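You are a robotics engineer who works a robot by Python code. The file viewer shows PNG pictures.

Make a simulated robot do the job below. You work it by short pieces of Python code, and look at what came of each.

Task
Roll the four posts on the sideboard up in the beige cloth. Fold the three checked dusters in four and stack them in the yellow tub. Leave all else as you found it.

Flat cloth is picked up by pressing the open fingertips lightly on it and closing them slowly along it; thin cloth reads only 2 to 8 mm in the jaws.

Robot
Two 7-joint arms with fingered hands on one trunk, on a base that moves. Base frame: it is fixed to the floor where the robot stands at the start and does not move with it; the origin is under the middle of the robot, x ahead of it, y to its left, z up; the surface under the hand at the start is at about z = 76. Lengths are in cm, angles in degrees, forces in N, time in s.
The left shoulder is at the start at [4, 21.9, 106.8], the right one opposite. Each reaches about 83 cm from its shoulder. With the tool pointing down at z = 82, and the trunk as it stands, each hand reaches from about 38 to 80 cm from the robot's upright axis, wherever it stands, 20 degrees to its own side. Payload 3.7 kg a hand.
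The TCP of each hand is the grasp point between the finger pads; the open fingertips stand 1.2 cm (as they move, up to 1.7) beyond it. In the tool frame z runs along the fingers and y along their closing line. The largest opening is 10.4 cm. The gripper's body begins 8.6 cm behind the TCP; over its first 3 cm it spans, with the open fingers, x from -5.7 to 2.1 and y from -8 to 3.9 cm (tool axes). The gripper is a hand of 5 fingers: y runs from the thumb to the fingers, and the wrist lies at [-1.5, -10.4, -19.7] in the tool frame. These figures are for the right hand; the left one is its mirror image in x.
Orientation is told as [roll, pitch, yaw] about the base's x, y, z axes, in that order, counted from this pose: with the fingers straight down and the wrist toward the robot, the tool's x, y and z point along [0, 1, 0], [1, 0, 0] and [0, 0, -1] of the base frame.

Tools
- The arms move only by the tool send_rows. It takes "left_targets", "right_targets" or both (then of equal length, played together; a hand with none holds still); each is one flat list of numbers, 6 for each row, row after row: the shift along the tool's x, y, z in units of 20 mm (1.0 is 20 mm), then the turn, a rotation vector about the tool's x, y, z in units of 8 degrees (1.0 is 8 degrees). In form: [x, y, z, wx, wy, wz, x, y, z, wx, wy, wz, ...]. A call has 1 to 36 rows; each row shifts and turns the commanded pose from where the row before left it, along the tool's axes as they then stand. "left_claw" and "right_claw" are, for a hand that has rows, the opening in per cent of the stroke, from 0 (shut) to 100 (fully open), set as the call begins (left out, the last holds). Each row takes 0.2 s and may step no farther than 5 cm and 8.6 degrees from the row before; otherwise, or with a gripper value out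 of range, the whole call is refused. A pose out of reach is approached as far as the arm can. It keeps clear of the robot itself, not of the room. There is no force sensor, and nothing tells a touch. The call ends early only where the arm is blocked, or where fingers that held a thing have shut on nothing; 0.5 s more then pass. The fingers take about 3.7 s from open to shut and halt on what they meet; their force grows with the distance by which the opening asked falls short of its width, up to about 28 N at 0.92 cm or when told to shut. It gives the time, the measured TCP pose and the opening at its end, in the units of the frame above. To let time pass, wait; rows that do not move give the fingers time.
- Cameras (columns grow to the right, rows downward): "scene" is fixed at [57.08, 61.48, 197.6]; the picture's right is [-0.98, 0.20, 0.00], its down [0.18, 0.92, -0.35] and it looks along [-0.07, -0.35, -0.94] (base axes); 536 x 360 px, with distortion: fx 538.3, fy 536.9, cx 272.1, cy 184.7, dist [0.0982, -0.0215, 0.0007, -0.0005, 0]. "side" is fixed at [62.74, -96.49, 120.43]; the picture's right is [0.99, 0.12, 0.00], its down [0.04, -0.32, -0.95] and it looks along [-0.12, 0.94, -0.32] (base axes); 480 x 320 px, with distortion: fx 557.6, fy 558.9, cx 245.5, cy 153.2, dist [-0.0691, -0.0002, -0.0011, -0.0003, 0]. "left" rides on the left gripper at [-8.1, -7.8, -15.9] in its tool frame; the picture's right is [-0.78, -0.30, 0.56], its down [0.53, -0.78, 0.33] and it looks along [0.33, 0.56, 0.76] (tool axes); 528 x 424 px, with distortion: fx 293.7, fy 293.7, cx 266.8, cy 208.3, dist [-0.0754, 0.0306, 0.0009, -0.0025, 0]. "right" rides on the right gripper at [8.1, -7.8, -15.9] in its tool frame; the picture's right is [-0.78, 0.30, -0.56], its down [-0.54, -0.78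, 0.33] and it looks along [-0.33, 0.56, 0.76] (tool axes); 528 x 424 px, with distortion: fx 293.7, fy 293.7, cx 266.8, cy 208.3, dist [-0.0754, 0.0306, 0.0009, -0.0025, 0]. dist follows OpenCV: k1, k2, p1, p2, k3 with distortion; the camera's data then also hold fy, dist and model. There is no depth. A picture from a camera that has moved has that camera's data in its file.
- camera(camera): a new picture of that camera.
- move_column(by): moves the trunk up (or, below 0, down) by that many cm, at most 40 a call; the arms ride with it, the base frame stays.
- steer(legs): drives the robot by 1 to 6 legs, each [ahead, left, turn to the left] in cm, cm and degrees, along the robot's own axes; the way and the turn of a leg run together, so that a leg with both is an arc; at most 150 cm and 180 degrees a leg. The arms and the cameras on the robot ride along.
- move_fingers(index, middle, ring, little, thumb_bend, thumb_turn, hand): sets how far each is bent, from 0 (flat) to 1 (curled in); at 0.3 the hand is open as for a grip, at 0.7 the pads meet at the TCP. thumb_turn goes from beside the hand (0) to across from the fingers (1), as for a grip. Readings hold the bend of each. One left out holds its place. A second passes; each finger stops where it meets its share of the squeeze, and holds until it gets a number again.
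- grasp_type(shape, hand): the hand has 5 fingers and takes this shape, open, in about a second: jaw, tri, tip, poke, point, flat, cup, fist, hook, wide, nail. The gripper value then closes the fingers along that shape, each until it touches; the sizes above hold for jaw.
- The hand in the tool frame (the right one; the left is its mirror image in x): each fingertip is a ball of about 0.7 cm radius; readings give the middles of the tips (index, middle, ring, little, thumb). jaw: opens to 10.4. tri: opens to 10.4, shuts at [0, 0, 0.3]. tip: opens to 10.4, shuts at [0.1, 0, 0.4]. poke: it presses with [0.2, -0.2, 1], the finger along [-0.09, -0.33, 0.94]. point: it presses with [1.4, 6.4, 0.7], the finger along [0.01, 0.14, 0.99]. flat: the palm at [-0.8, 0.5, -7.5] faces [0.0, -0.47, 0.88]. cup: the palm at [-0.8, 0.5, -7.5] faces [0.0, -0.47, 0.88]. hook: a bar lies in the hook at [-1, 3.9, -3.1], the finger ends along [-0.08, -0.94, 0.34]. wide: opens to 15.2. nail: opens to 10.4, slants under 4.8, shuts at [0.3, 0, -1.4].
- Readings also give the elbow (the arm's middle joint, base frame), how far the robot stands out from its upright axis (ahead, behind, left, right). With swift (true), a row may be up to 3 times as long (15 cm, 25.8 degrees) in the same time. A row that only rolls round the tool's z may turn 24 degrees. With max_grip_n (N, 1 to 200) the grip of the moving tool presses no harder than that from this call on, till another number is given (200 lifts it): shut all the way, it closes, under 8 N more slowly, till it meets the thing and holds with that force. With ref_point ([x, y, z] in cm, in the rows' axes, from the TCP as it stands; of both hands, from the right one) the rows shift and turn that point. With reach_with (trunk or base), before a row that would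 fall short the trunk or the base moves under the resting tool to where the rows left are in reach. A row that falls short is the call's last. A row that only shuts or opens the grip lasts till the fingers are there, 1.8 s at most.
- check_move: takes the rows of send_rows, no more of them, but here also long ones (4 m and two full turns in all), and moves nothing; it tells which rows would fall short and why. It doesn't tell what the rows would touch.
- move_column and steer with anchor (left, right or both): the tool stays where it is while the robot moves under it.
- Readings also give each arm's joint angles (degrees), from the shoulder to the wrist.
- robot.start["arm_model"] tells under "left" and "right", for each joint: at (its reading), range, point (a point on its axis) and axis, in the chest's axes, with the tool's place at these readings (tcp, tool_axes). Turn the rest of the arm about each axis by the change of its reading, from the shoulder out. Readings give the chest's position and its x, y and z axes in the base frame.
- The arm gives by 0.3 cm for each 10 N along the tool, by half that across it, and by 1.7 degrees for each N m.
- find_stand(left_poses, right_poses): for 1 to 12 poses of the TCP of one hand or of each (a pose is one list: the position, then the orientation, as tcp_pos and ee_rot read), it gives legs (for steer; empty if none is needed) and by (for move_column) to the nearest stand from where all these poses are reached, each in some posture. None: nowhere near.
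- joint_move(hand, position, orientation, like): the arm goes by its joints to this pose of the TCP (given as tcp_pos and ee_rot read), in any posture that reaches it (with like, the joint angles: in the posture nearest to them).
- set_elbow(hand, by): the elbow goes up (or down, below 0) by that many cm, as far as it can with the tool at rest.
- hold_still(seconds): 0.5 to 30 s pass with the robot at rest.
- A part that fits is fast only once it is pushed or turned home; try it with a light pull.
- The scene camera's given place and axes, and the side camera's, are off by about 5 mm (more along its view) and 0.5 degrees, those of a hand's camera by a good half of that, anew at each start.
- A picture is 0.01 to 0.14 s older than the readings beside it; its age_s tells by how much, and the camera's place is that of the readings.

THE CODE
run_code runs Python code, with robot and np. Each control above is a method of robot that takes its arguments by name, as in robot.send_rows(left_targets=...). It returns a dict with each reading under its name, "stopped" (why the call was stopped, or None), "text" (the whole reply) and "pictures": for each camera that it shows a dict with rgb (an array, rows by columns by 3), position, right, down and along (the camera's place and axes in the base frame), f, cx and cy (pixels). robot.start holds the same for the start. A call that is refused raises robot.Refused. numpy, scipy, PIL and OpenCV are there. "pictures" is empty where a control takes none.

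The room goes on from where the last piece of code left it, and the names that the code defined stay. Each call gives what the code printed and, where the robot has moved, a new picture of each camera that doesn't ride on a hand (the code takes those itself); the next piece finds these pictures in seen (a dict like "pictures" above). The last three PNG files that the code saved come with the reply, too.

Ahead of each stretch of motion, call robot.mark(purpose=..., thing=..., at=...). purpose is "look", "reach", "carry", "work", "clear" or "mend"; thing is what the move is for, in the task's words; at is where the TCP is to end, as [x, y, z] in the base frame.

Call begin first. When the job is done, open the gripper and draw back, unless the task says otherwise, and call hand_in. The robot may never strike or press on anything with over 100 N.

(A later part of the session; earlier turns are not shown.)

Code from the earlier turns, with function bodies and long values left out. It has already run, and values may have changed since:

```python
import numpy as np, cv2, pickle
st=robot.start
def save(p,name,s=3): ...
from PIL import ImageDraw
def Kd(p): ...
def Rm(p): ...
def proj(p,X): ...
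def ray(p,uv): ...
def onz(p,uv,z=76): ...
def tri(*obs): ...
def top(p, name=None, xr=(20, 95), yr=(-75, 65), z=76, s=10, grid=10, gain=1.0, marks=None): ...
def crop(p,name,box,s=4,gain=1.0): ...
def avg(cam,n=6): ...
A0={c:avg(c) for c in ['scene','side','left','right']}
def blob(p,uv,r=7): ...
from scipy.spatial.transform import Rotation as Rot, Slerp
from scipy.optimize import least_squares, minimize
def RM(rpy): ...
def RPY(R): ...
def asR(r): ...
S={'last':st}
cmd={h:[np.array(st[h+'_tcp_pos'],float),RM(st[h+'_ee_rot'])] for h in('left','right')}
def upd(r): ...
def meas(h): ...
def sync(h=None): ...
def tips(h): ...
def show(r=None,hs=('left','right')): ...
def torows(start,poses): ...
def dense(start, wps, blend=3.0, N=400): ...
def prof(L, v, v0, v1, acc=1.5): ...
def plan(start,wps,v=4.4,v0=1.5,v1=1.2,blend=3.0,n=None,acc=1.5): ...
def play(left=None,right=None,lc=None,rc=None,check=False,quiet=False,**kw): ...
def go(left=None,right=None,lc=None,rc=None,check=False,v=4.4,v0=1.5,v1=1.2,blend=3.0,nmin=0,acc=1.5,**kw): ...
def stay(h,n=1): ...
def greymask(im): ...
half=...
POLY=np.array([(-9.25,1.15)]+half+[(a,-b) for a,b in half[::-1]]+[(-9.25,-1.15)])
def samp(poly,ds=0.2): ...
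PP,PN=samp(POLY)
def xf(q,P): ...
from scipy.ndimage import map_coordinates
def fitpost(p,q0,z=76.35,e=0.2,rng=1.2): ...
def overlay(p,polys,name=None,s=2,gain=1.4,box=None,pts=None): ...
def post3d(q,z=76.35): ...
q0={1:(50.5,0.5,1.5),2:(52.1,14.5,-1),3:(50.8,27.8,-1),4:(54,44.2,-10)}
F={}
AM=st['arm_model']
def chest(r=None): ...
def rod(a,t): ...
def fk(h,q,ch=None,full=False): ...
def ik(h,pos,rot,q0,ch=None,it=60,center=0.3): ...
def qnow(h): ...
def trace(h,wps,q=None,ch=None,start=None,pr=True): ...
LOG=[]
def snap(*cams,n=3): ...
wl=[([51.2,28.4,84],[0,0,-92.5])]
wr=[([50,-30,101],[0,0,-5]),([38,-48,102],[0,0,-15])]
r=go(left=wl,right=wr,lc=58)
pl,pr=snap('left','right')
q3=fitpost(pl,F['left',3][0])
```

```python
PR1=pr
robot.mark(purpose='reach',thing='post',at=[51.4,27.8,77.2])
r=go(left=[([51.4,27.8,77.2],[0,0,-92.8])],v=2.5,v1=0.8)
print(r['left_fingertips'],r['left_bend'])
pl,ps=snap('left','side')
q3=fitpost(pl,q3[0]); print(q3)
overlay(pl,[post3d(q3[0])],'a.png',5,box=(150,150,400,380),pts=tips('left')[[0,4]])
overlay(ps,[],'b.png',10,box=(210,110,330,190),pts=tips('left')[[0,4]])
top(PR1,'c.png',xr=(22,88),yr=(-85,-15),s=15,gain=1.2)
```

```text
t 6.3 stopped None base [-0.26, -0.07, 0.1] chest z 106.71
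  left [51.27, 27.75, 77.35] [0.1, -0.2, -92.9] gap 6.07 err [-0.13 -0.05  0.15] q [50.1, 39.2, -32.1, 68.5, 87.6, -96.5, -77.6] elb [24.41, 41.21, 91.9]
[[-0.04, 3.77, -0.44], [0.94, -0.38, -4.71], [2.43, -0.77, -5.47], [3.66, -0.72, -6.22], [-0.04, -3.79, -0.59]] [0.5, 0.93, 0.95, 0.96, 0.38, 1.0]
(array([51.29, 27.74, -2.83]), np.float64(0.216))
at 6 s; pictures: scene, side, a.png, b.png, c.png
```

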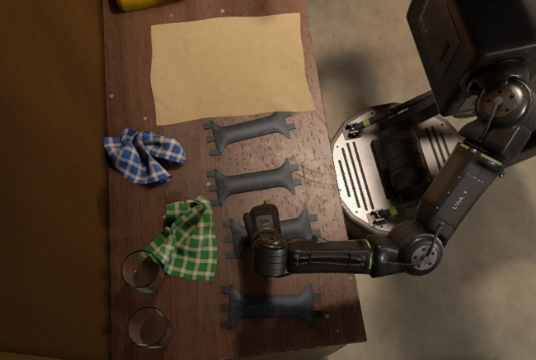

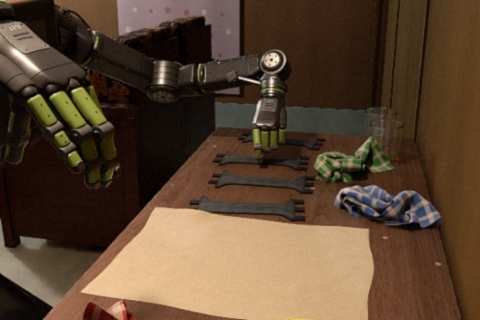

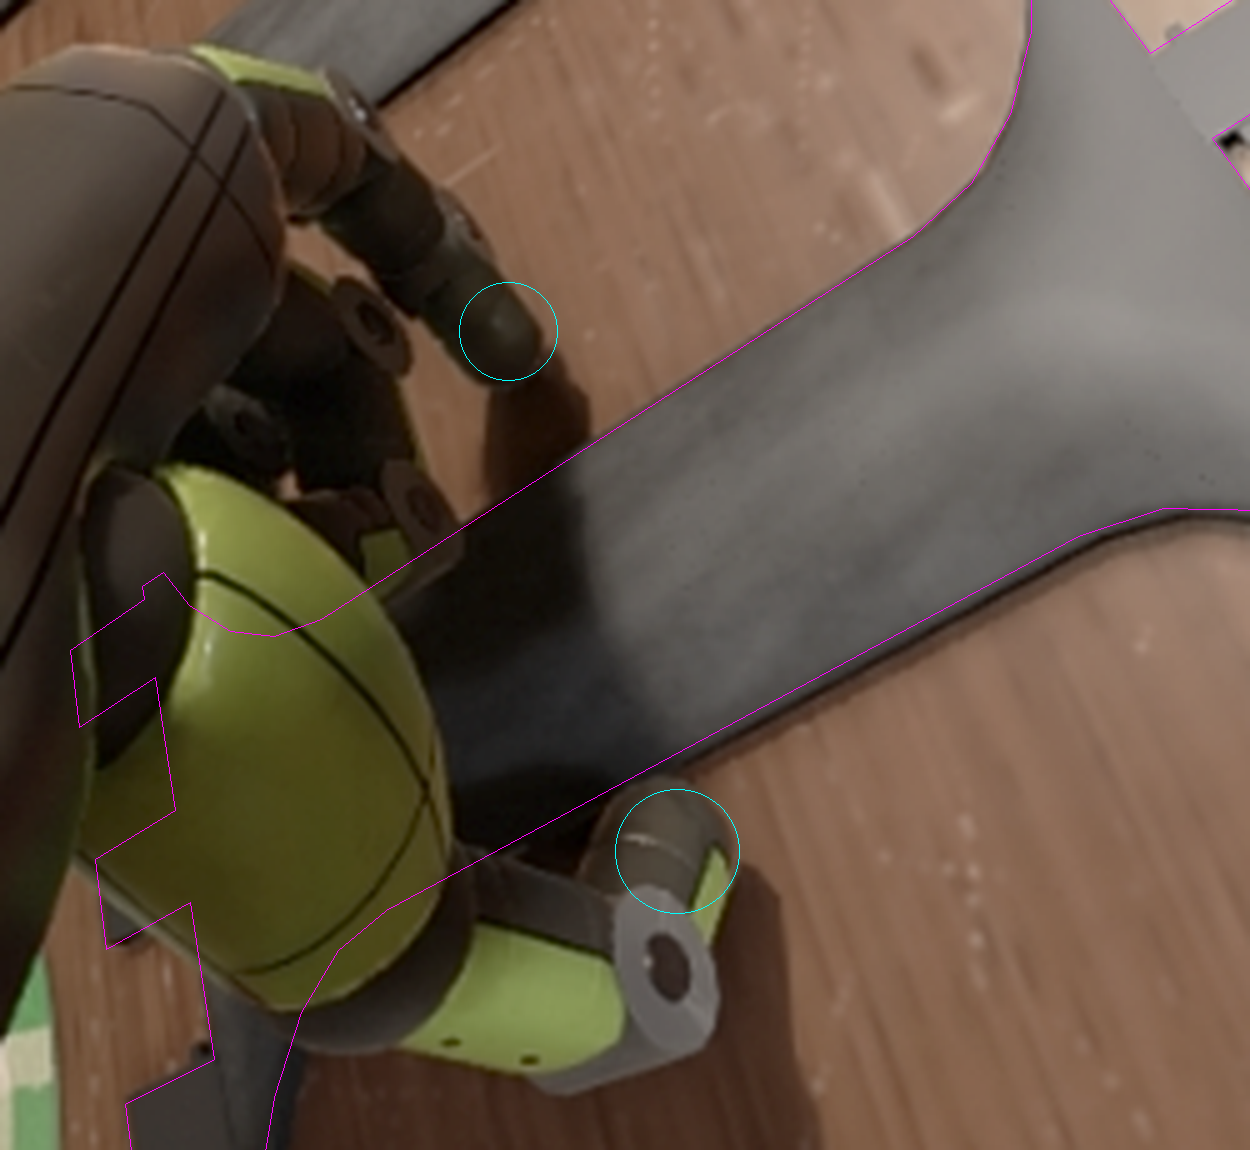

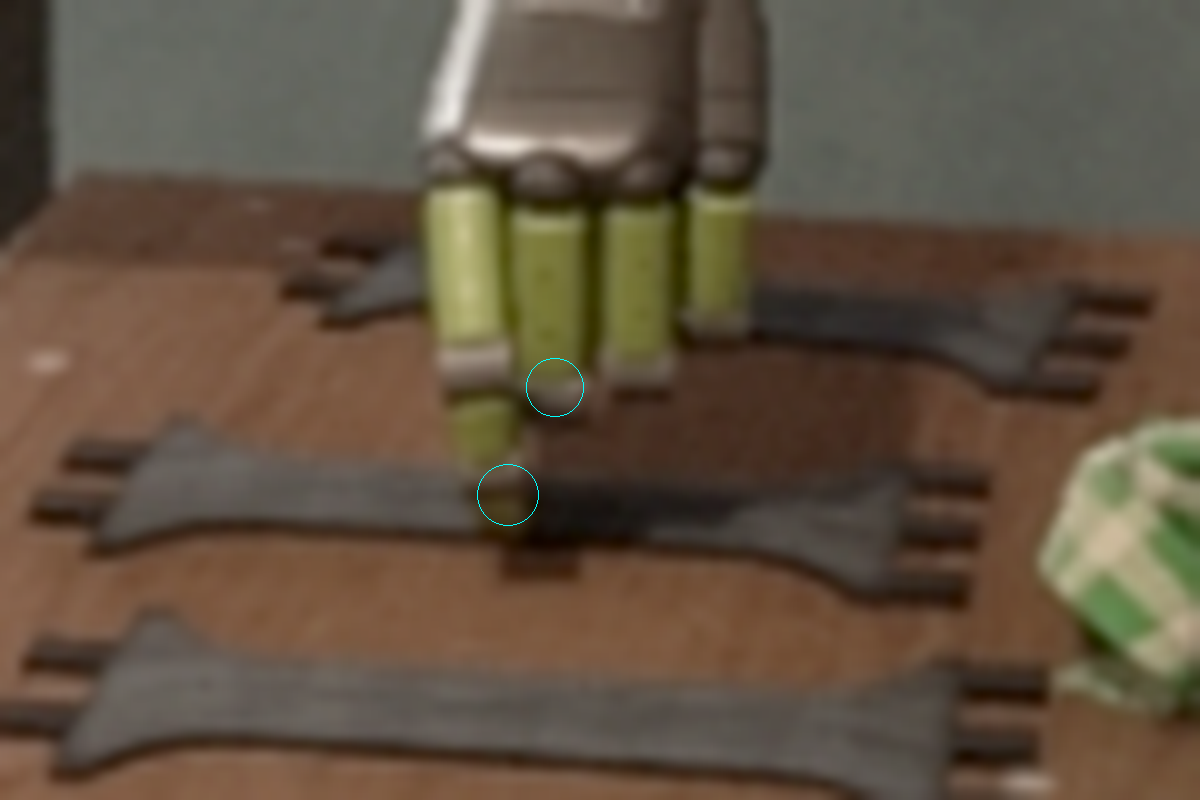

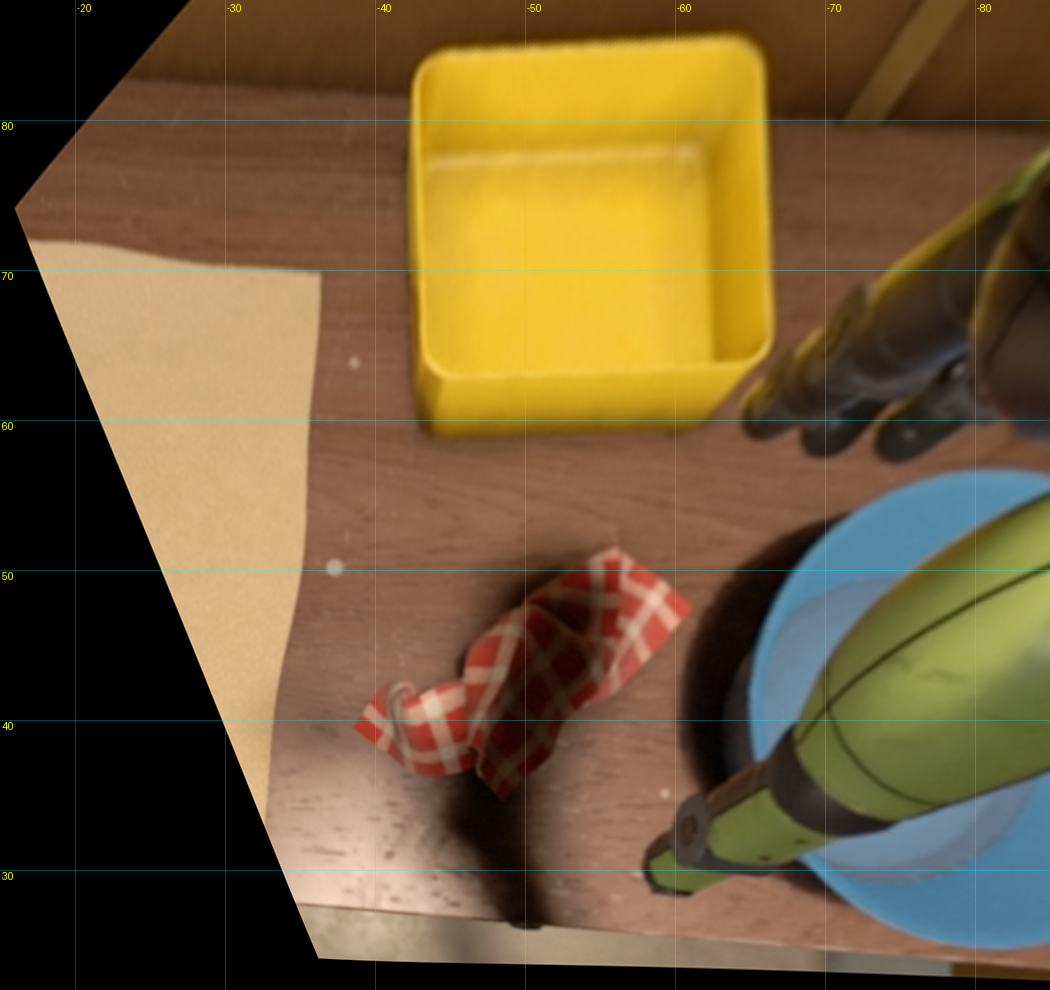

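```python
robot.mark(purpose='reach',thing='post',at=[51.45,27.8,76.0])
R=cmd['left'][1]
r=play(left=[(np.array([51.45,27.8,z]),R) for z in(76.7,76.3,76.0)]); print(r['left_fingertips'],r['left_bend'])
pl,ps=snap('left','side')
print(fitpost(pl,q3[0]))
overlay(pl,[post3d(q3[0])],'a.png',5,box=(150,150,400,380),pts=tips('left')[[0,4]])
overlay(ps,[],'b.png',10,box=(210,110,330,190),pts=tips('left')[[0,4]])
```

```text
t 7.3 stopped None base [-0.26, -0.07, 0.1] chest z 106.72
  left [51.36, 27.74, 76.51] [0.3, 0.0, -92.8] gap 6.05 err [-0.09 -0.06  0.51] q [49.6, 38.9, -32.2, 67.6, 87.0, -95.6, -78.6] elb [24.4, 41.01, 91.59]
[[-0.01, 3.73, -0.47], [0.94, -0.38, -4.71], [2.43, -0.77, -5.47], [3.66, -0.72, -6.22], [-0.01, -3.74, -0.62]] [0.5, 0.93, 0.95, 0.96, 0.38, 1.0]
(array([51.29, 27.74, -2.9 ]), np.float64(0.224))
at 7 s; pictures: scene, side, a.png, b.png
```

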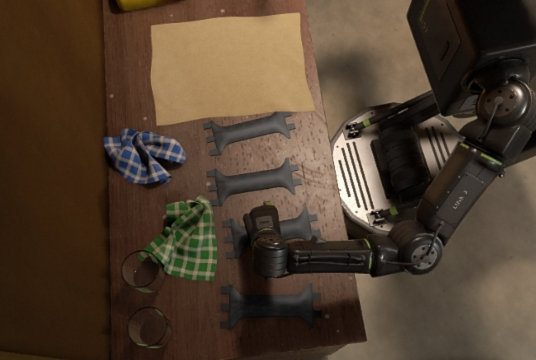

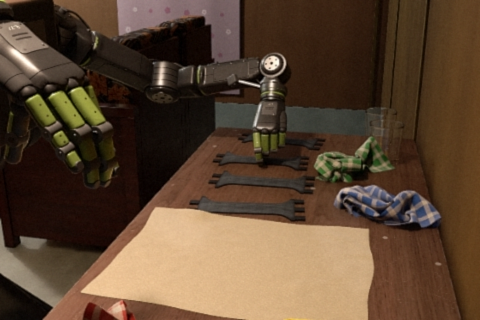

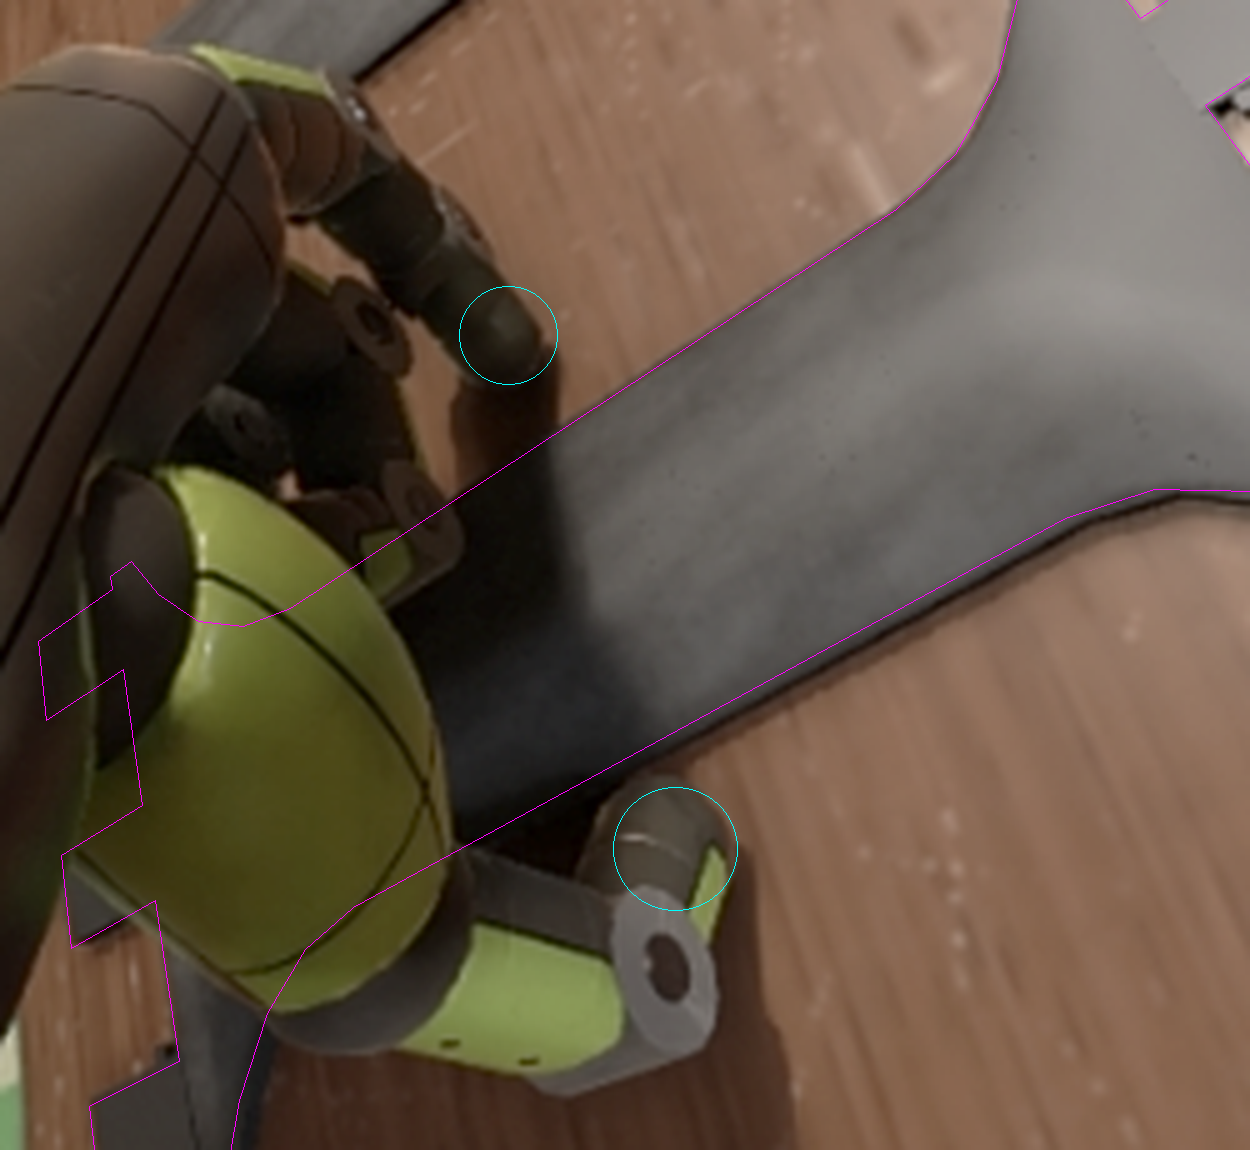

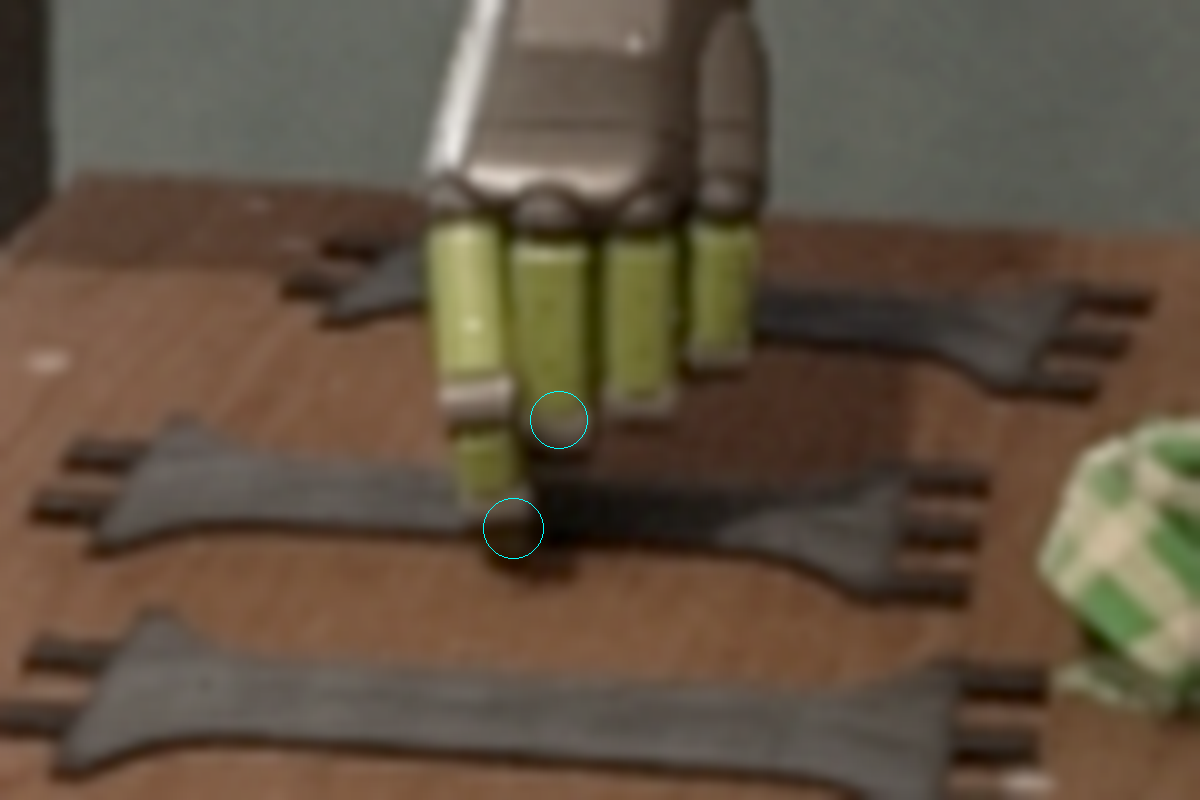

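```python
robot.mark(purpose='reach',thing='post',at=[51.45,27.8,76.0])
r=play(left=stay('left',1),lc=0,max_grip_n=5); print(r['left_fingertips'],r['left_bend'])
pl=snap('left')
overlay(pl,[post3d(q3[0])],'a.png',5,box=(150,150,400,380),pts=tips('left')[[0,4]])
```

```text
t 10.8 stopped None base [-0.26, -0.07, 0.1] chest z 106.72
  left [51.33, 27.74, 76.18] [0.0, 0.0, -92.8] gap 0.0 err [-0.12 -0.06  0.18] q [49.4, 38.8, -32.4, 67.4, 87.0, -95.5, -78.7] elb [24.38, 40.9, 91.51]
[[-0.48, 0.38, -1.47], [0.79, -0.35, -5.11], [2.53, -0.71, -5.87], [3.65, -0.74, -6.49], [-0.27, -0.78, -1.52]] [0.77, 0.96, 0.97, 0.98, 0.5, 1.0]
at 11 s; pictures: scene, side, a.png
```

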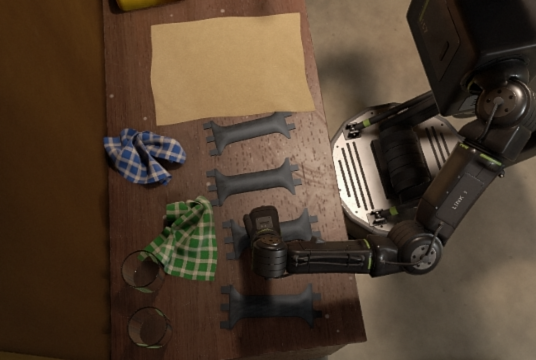

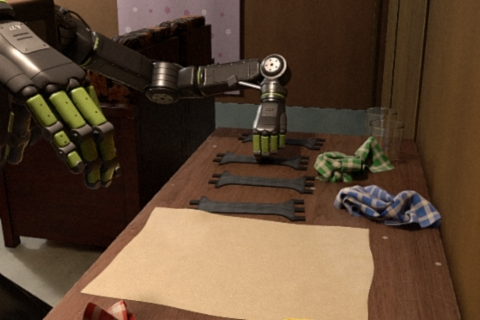

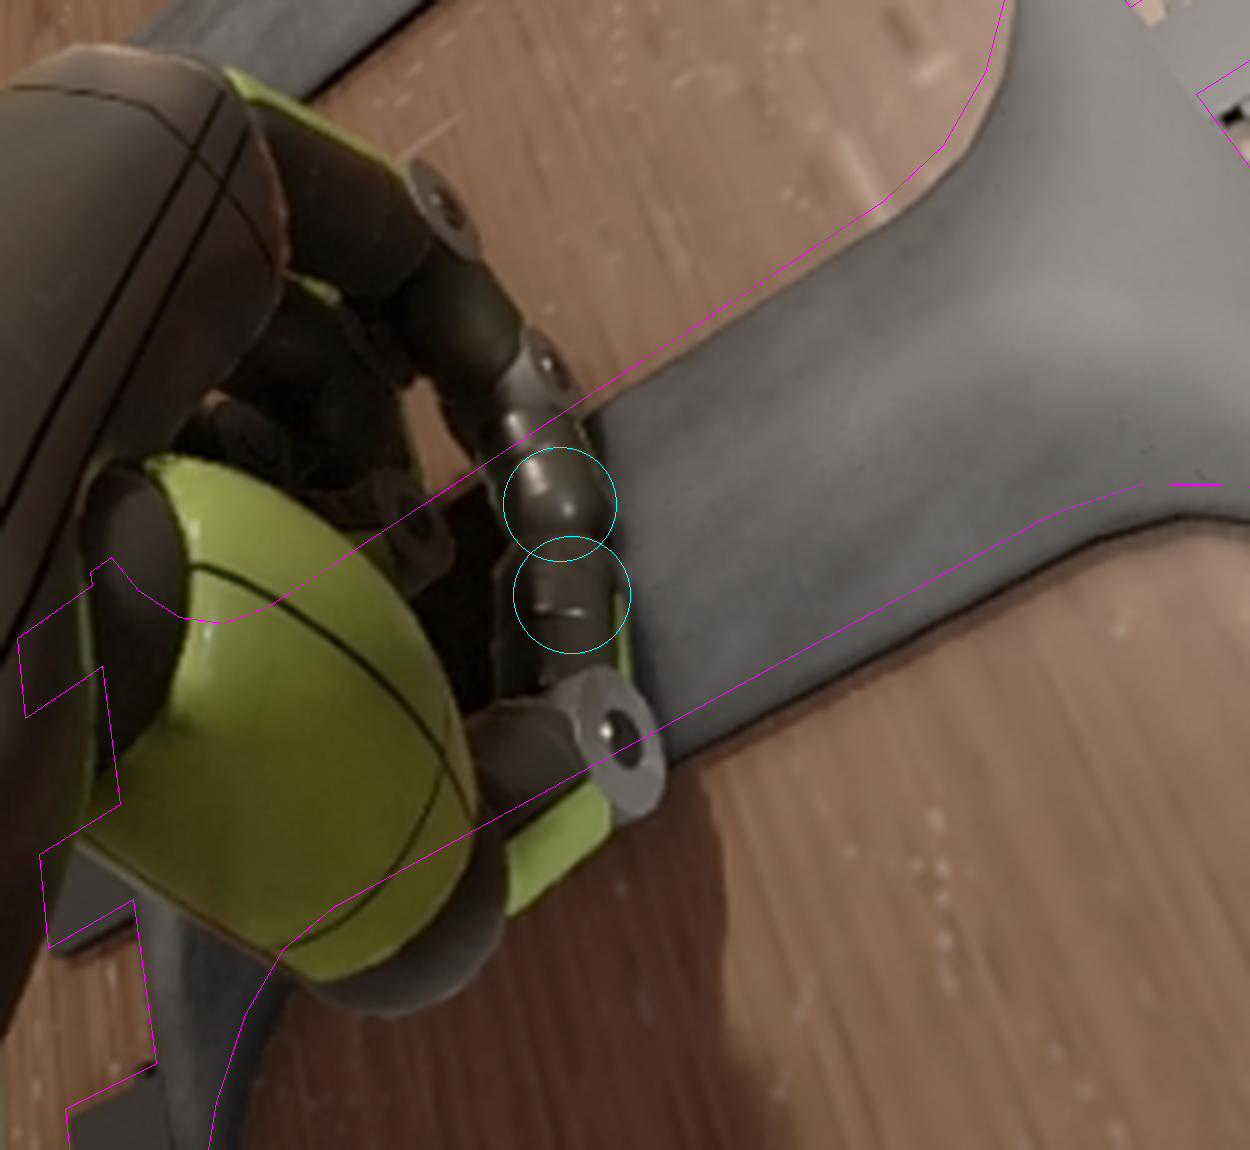

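```python
q3=fitpost(pl,q3[0]); print(q3)
robot.mark(purpose='mend',thing='post',at=[51.5,28.05,77.2])
R=cmd['left'][1]
r=play(left=[(np.array([51.5,27.95,76.8]),R),(np.array([51.5,28.05,77.1]),R)],lc=52); print(r['left_fingertips'],r['left_bend'])
pl,ps=snap('left','side')
q3=fitpost(pl,q3[0]); print(q3)
overlay(pl,[post3d(q3[0])],'a.png',8,box=(200,180,340,360),pts=tips('left')[[0,4]],gain=2)
overlay(ps,[],'b.png',10,box=(210,110,330,190),pts=tips('left')[[0,4]])
```

```text
(array([51.26, 28.02, -3.23]), np.float64(0.219))
t 11.7 stopped None base [-0.26, -0.07, 0.1] chest z 106.72
  left [51.41, 27.94, 77.3] [0.1, 0.0, -92.8] gap 5.4 err [-0.09 -0.11  0.2 ] q [50.3, 39.1, -32.0, 67.9, 87.3, -96.6, -78.0] elb [24.5, 41.09, 91.92]
[[-0.04, 3.31, -0.91], [0.86, -0.38, -4.72], [2.55, -0.75, -5.65], [3.56, -0.86, -6.13], [-0.02, -3.5, -0.89]] [0.55, 0.93, 0.96, 0.97, 0.38, 1.0]
(array([51.27, 28.01, -3.19]), np.float64(0.209))
at 12 s; pictures: scene, side, a.png, b.png
```

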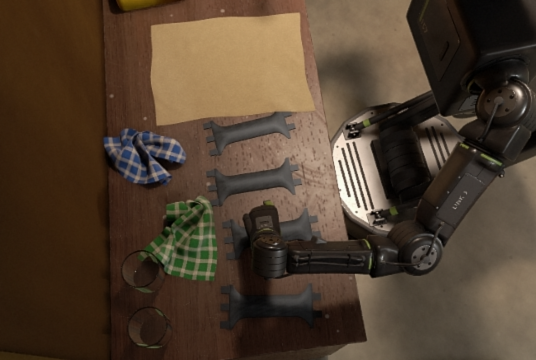

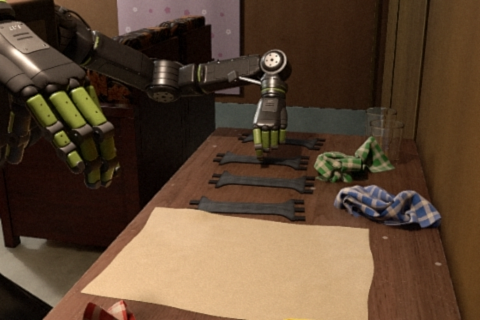

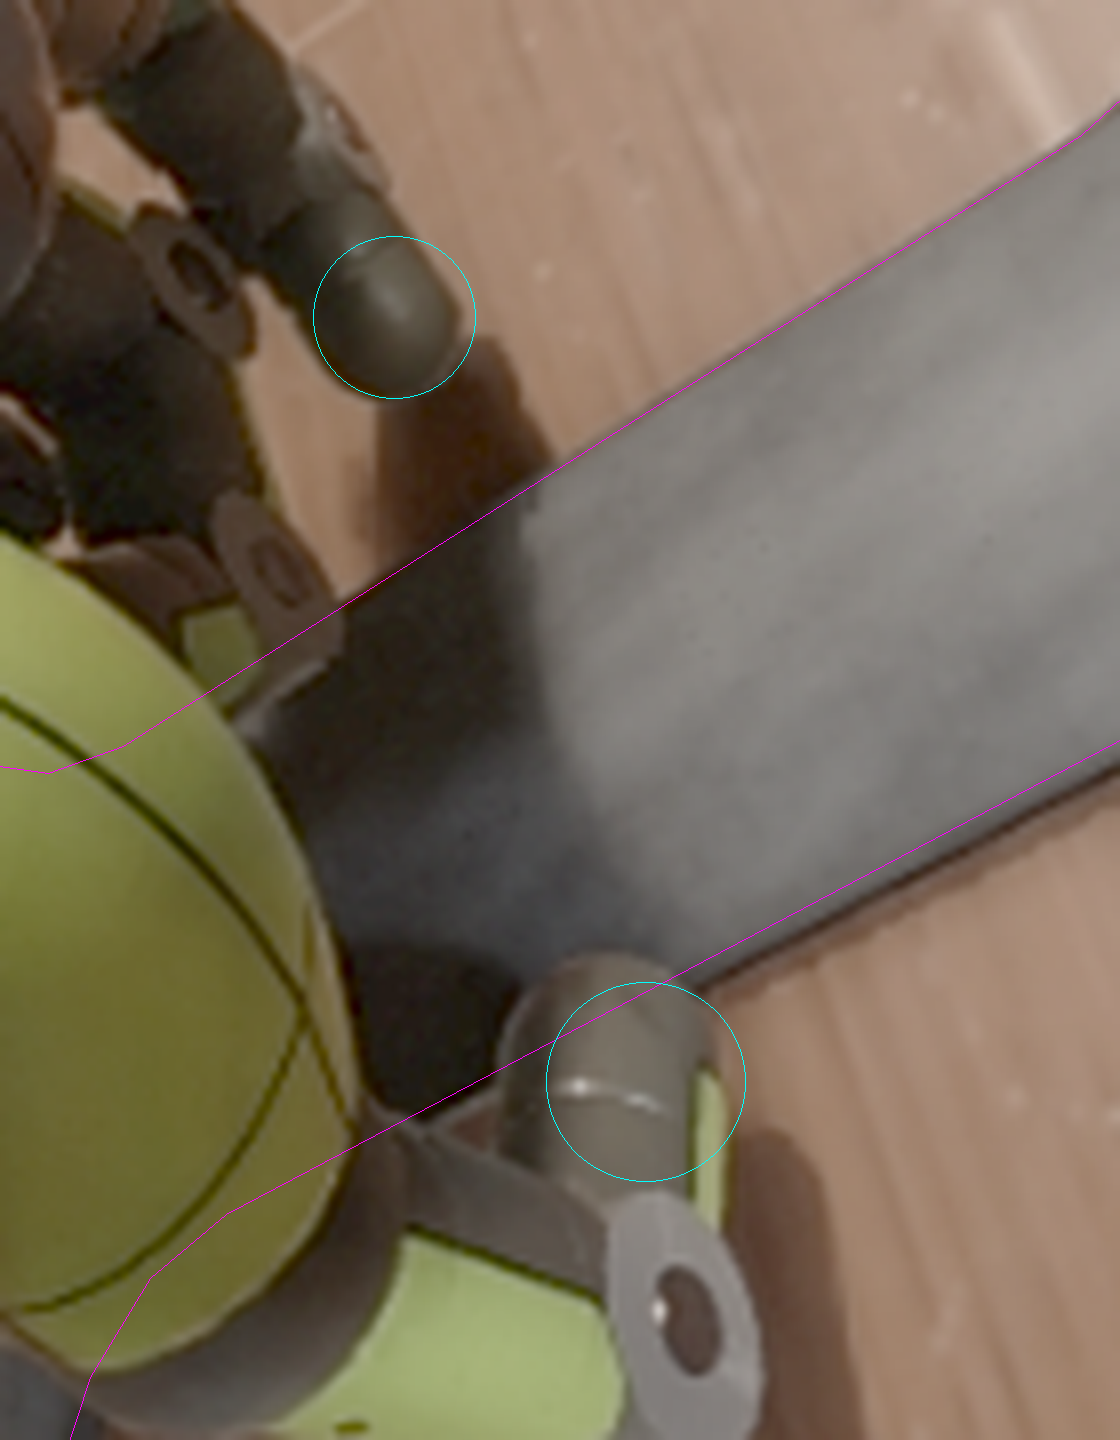

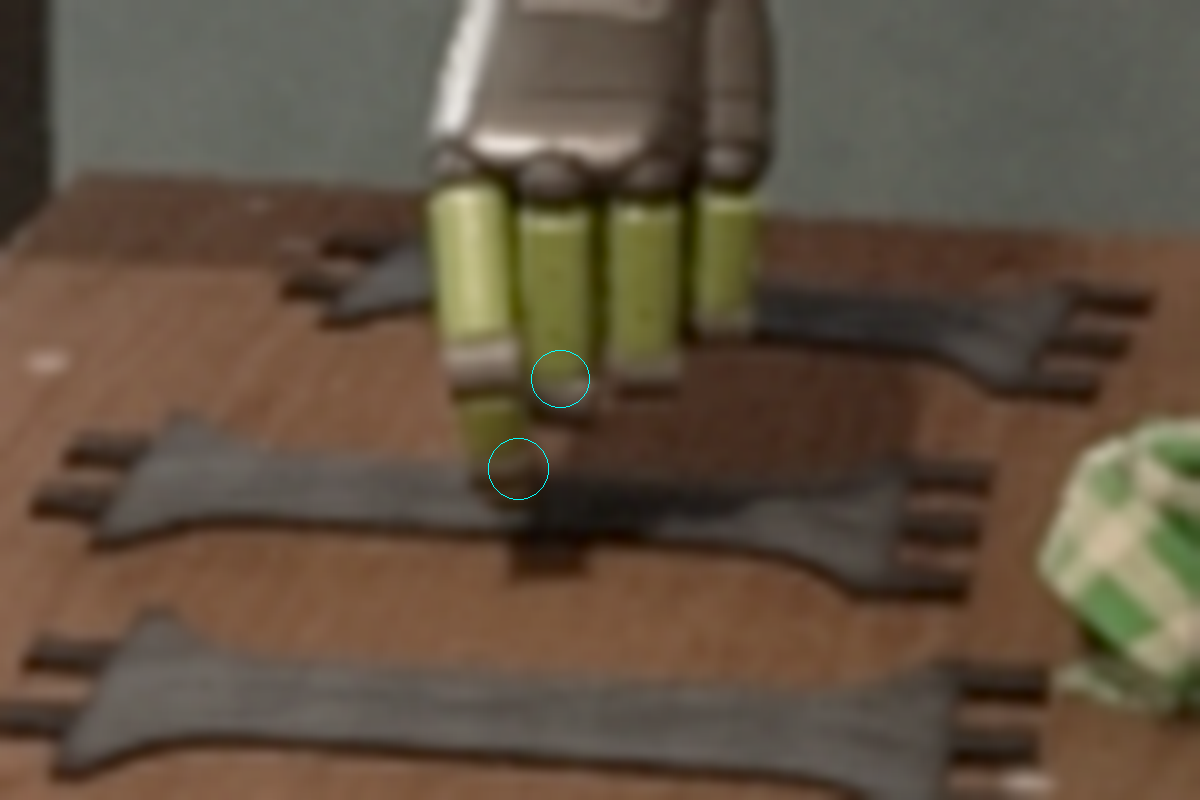

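```python
robot.mark(purpose='reach',thing='post',at=[51.5,28.05,75.4])
r=play(left=[(np.array([51.5,28.05,z]),R) for z in(76.4,75.9,75.6)]); print(r['left_fingertips'],r['left_bend'])
pl=snap('left'); overlay(pl,[post3d(q3[0])],'a.png',8,box=(200,180,340,360),pts=tips('left')[[0,4]],gain=2)
e=r['left_tcp_pos'][2]-75.6
if r['left_tcp_pos'][2]<76.35:
    r=play(left=[(np.array([51.5,28.05,75.35]),R)]*2,lc=0,max_grip_n=5); print(r['left_fingertips'],r['left_bend'])
    pl=snap('left'); overlay(pl,[post3d(q3[0])],'b.png',8,box=(200,180,340,360),pts=tips('left')[[0,4]],gain=2)
```

```text
t 12.7 stopped None base [-0.26, -0.07, 0.1] chest z 106.72
  left [51.45, 27.95, 76.0] [0.2, -0.1, -92.9] gap 5.4 err [-0.05 -0.1   0.4 ] q [49.4, 38.6, -32.2, 66.5, 86.8, -95.5, -79.7] elb [24.39, 40.92, 91.47]
[[-0.04, 3.31, -0.91], [0.86, -0.38, -4.72], [2.56, -0.66, -5.62], [3.59, -0.78, -6.21], [-0.02, -3.5, -0.89]] [0.55, 0.93, 0.95, 0.96, 0.38, 1.0]
t 13.6 stopped None base [-0.26, -0.07, 0.1] chest z 106.72
  left [51.45, 27.91, 75.65] [0.1, 0.0, -92.8] gap 4.92 err [-0.05 -0.14  0.3 ] q [49.1, 38.5, -32.3, 66.4, 86.6, -95.2, -79.8] elb [24.41, 40.8, 91.4]
[[-0.08, 3.12, -1.26], [0.94, -0.31, -4.88], [2.54, -0.71, -5.75], [3.6, -0.78, -6.49], [-0.07, -3.04, -1.37]] [0.6, 0.94, 0.96, 0.98, 0.39, 1.0]
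at 14 s; pictures: scene, side, a.png, b.png
```

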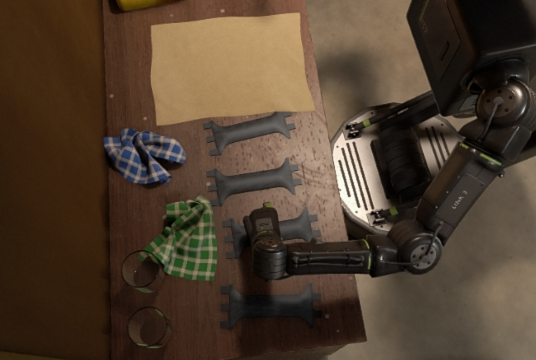

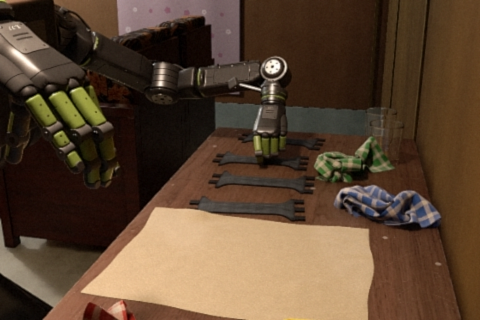

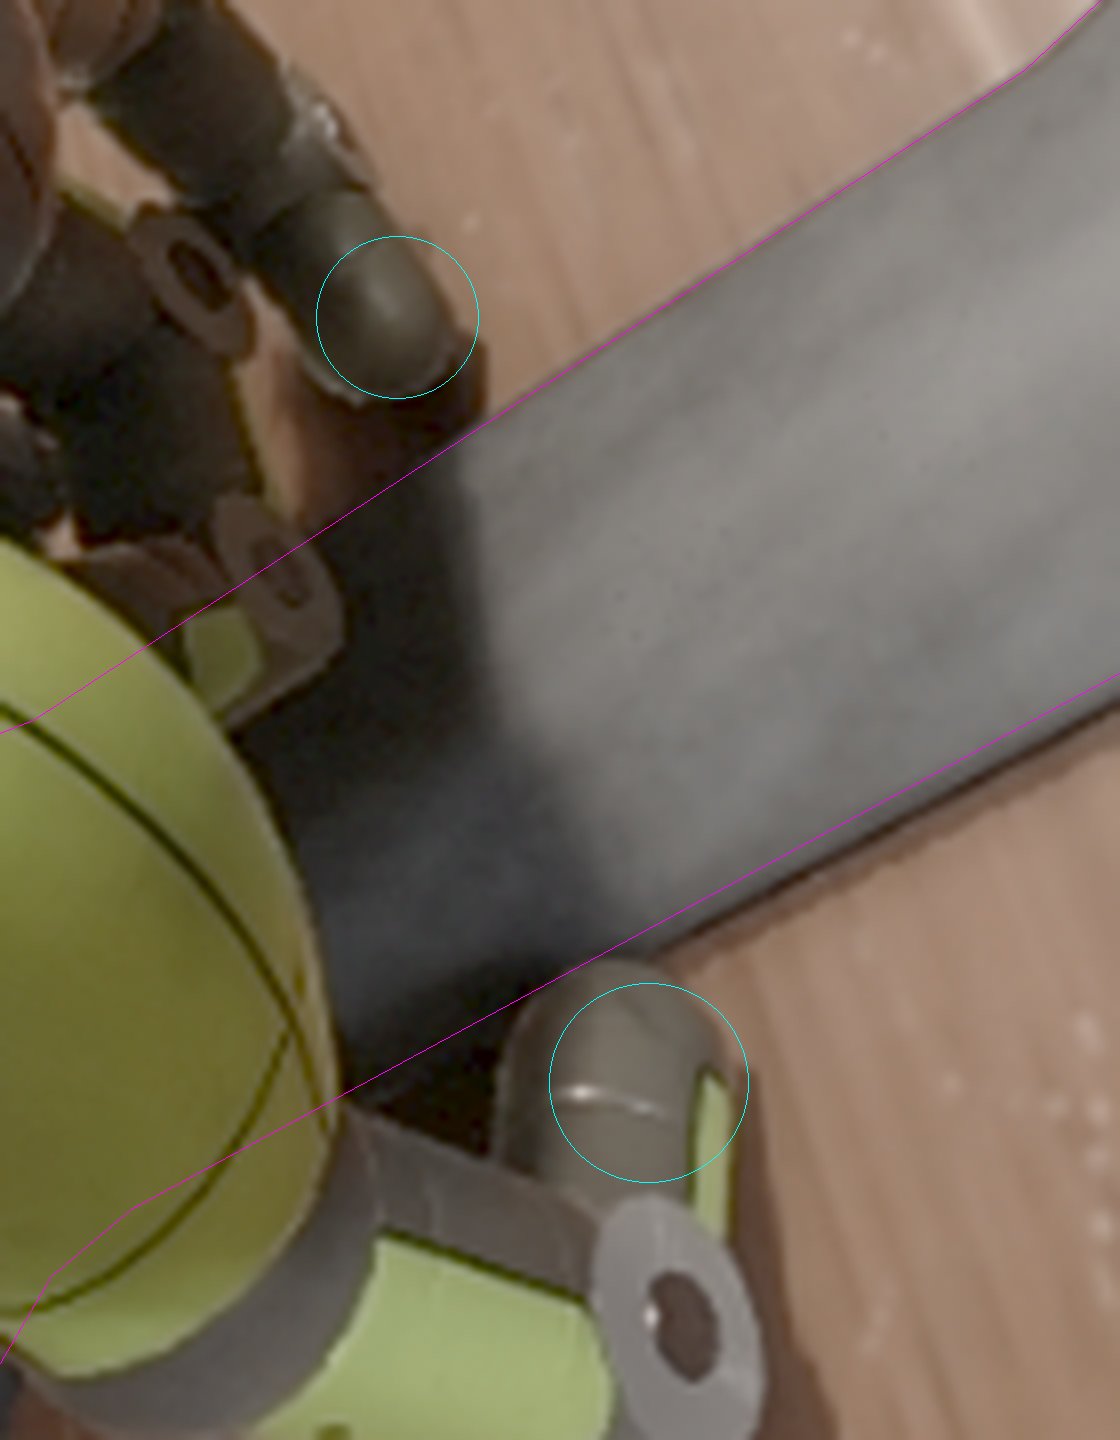

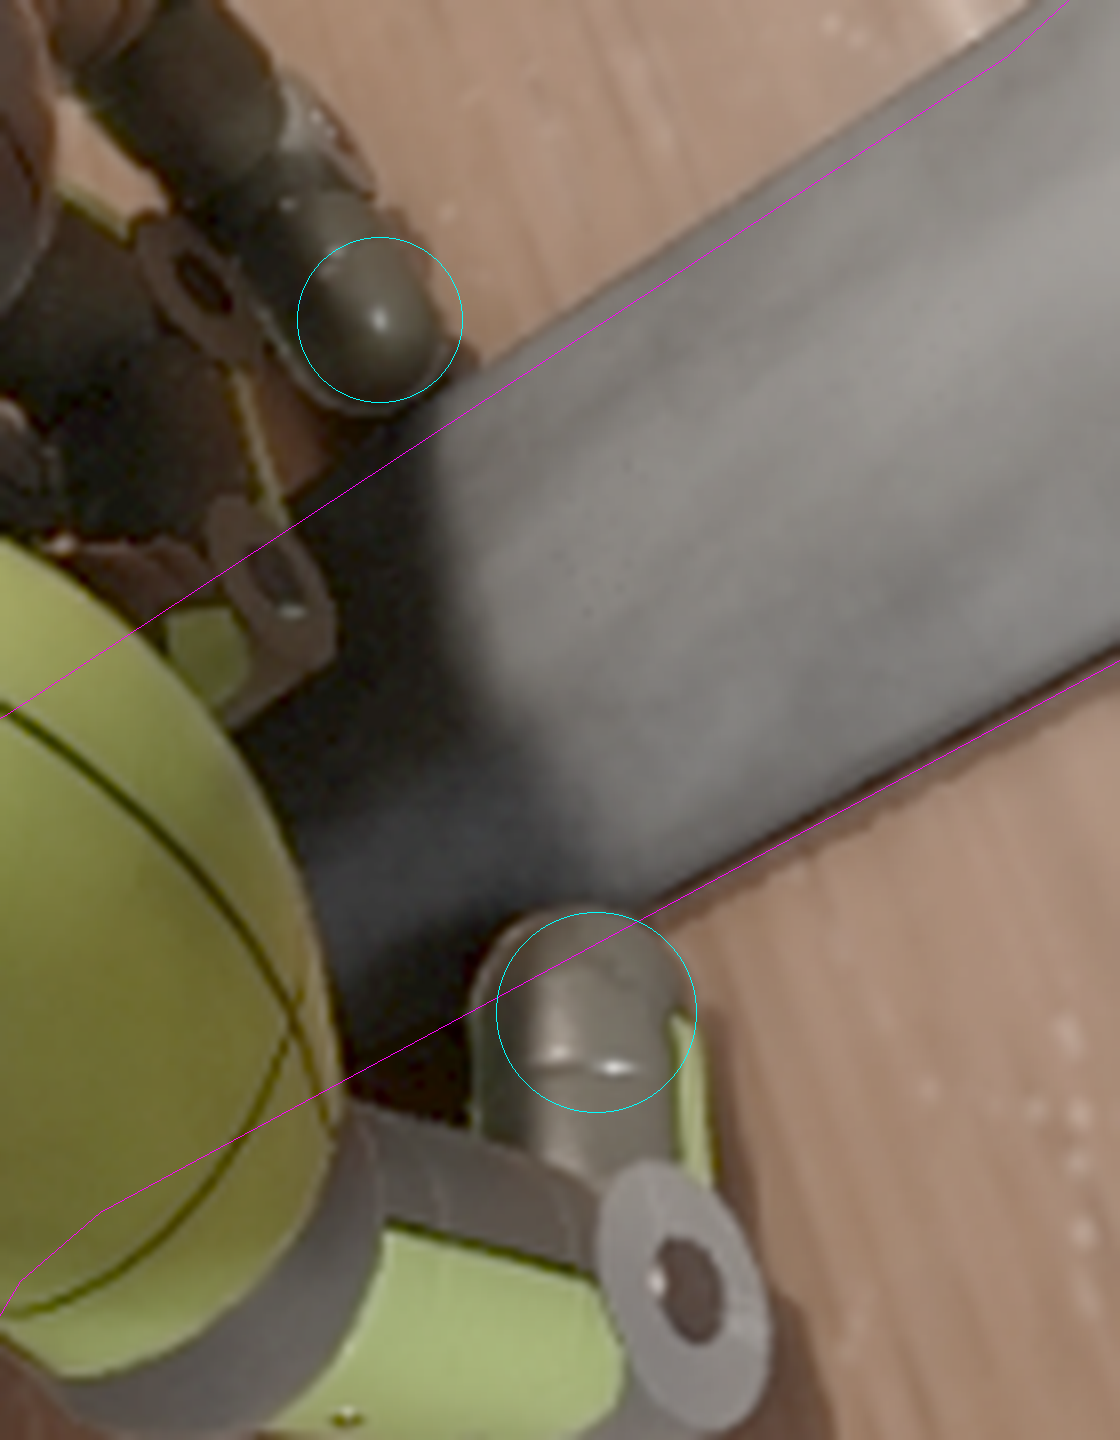

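```python
qg=fitpost(pl,q3[0]); print('at grip',qg, meas('left')[0])
robot.mark(purpose='carry',thing='post',at=[46.8,-18.2,77])
r=play(left=[(np.array([51.5,28.05,75.35+dz]),R) for dz in(0.6,1.4,2.2,3.0,3.8,4.6)]); print(r['left_fingertips'],r['left_bend'])
pl,ps=snap('left','side')
crop(pl,'a.png',(0,0,528,424),2.5,1.4); crop(ps,'b.png',(190,100,350,200),8,1.5)
```

```text
at grip (array([51.25, 27.76, -3.12]), np.float64(0.211)) [51.45 27.91 75.65]
t 15.3 stopped None base [-0.26, -0.07, 0.1] chest z 106.72
  left [51.46, 28.05, 80.09] [0.1, 0.0, -92.8] gap 4.61 err [-0.04  0.    0.14] q [52.6, 39.6, -31.2, 69.2, 88.0, -99.3, -75.4] elb [24.98, 41.31, 92.9]
[[-0.08, 3.12, -1.26], [0.94, -0.15, -5.71], [2.52, -0.59, -6.48], [3.64, -0.63, -6.88], [-0.07, -3.04, -1.37]] [0.6, 1.0, 1.0, 1.0, 0.4, 1.0]
at 15 s; pictures: scene, side, a.png, b.png
```

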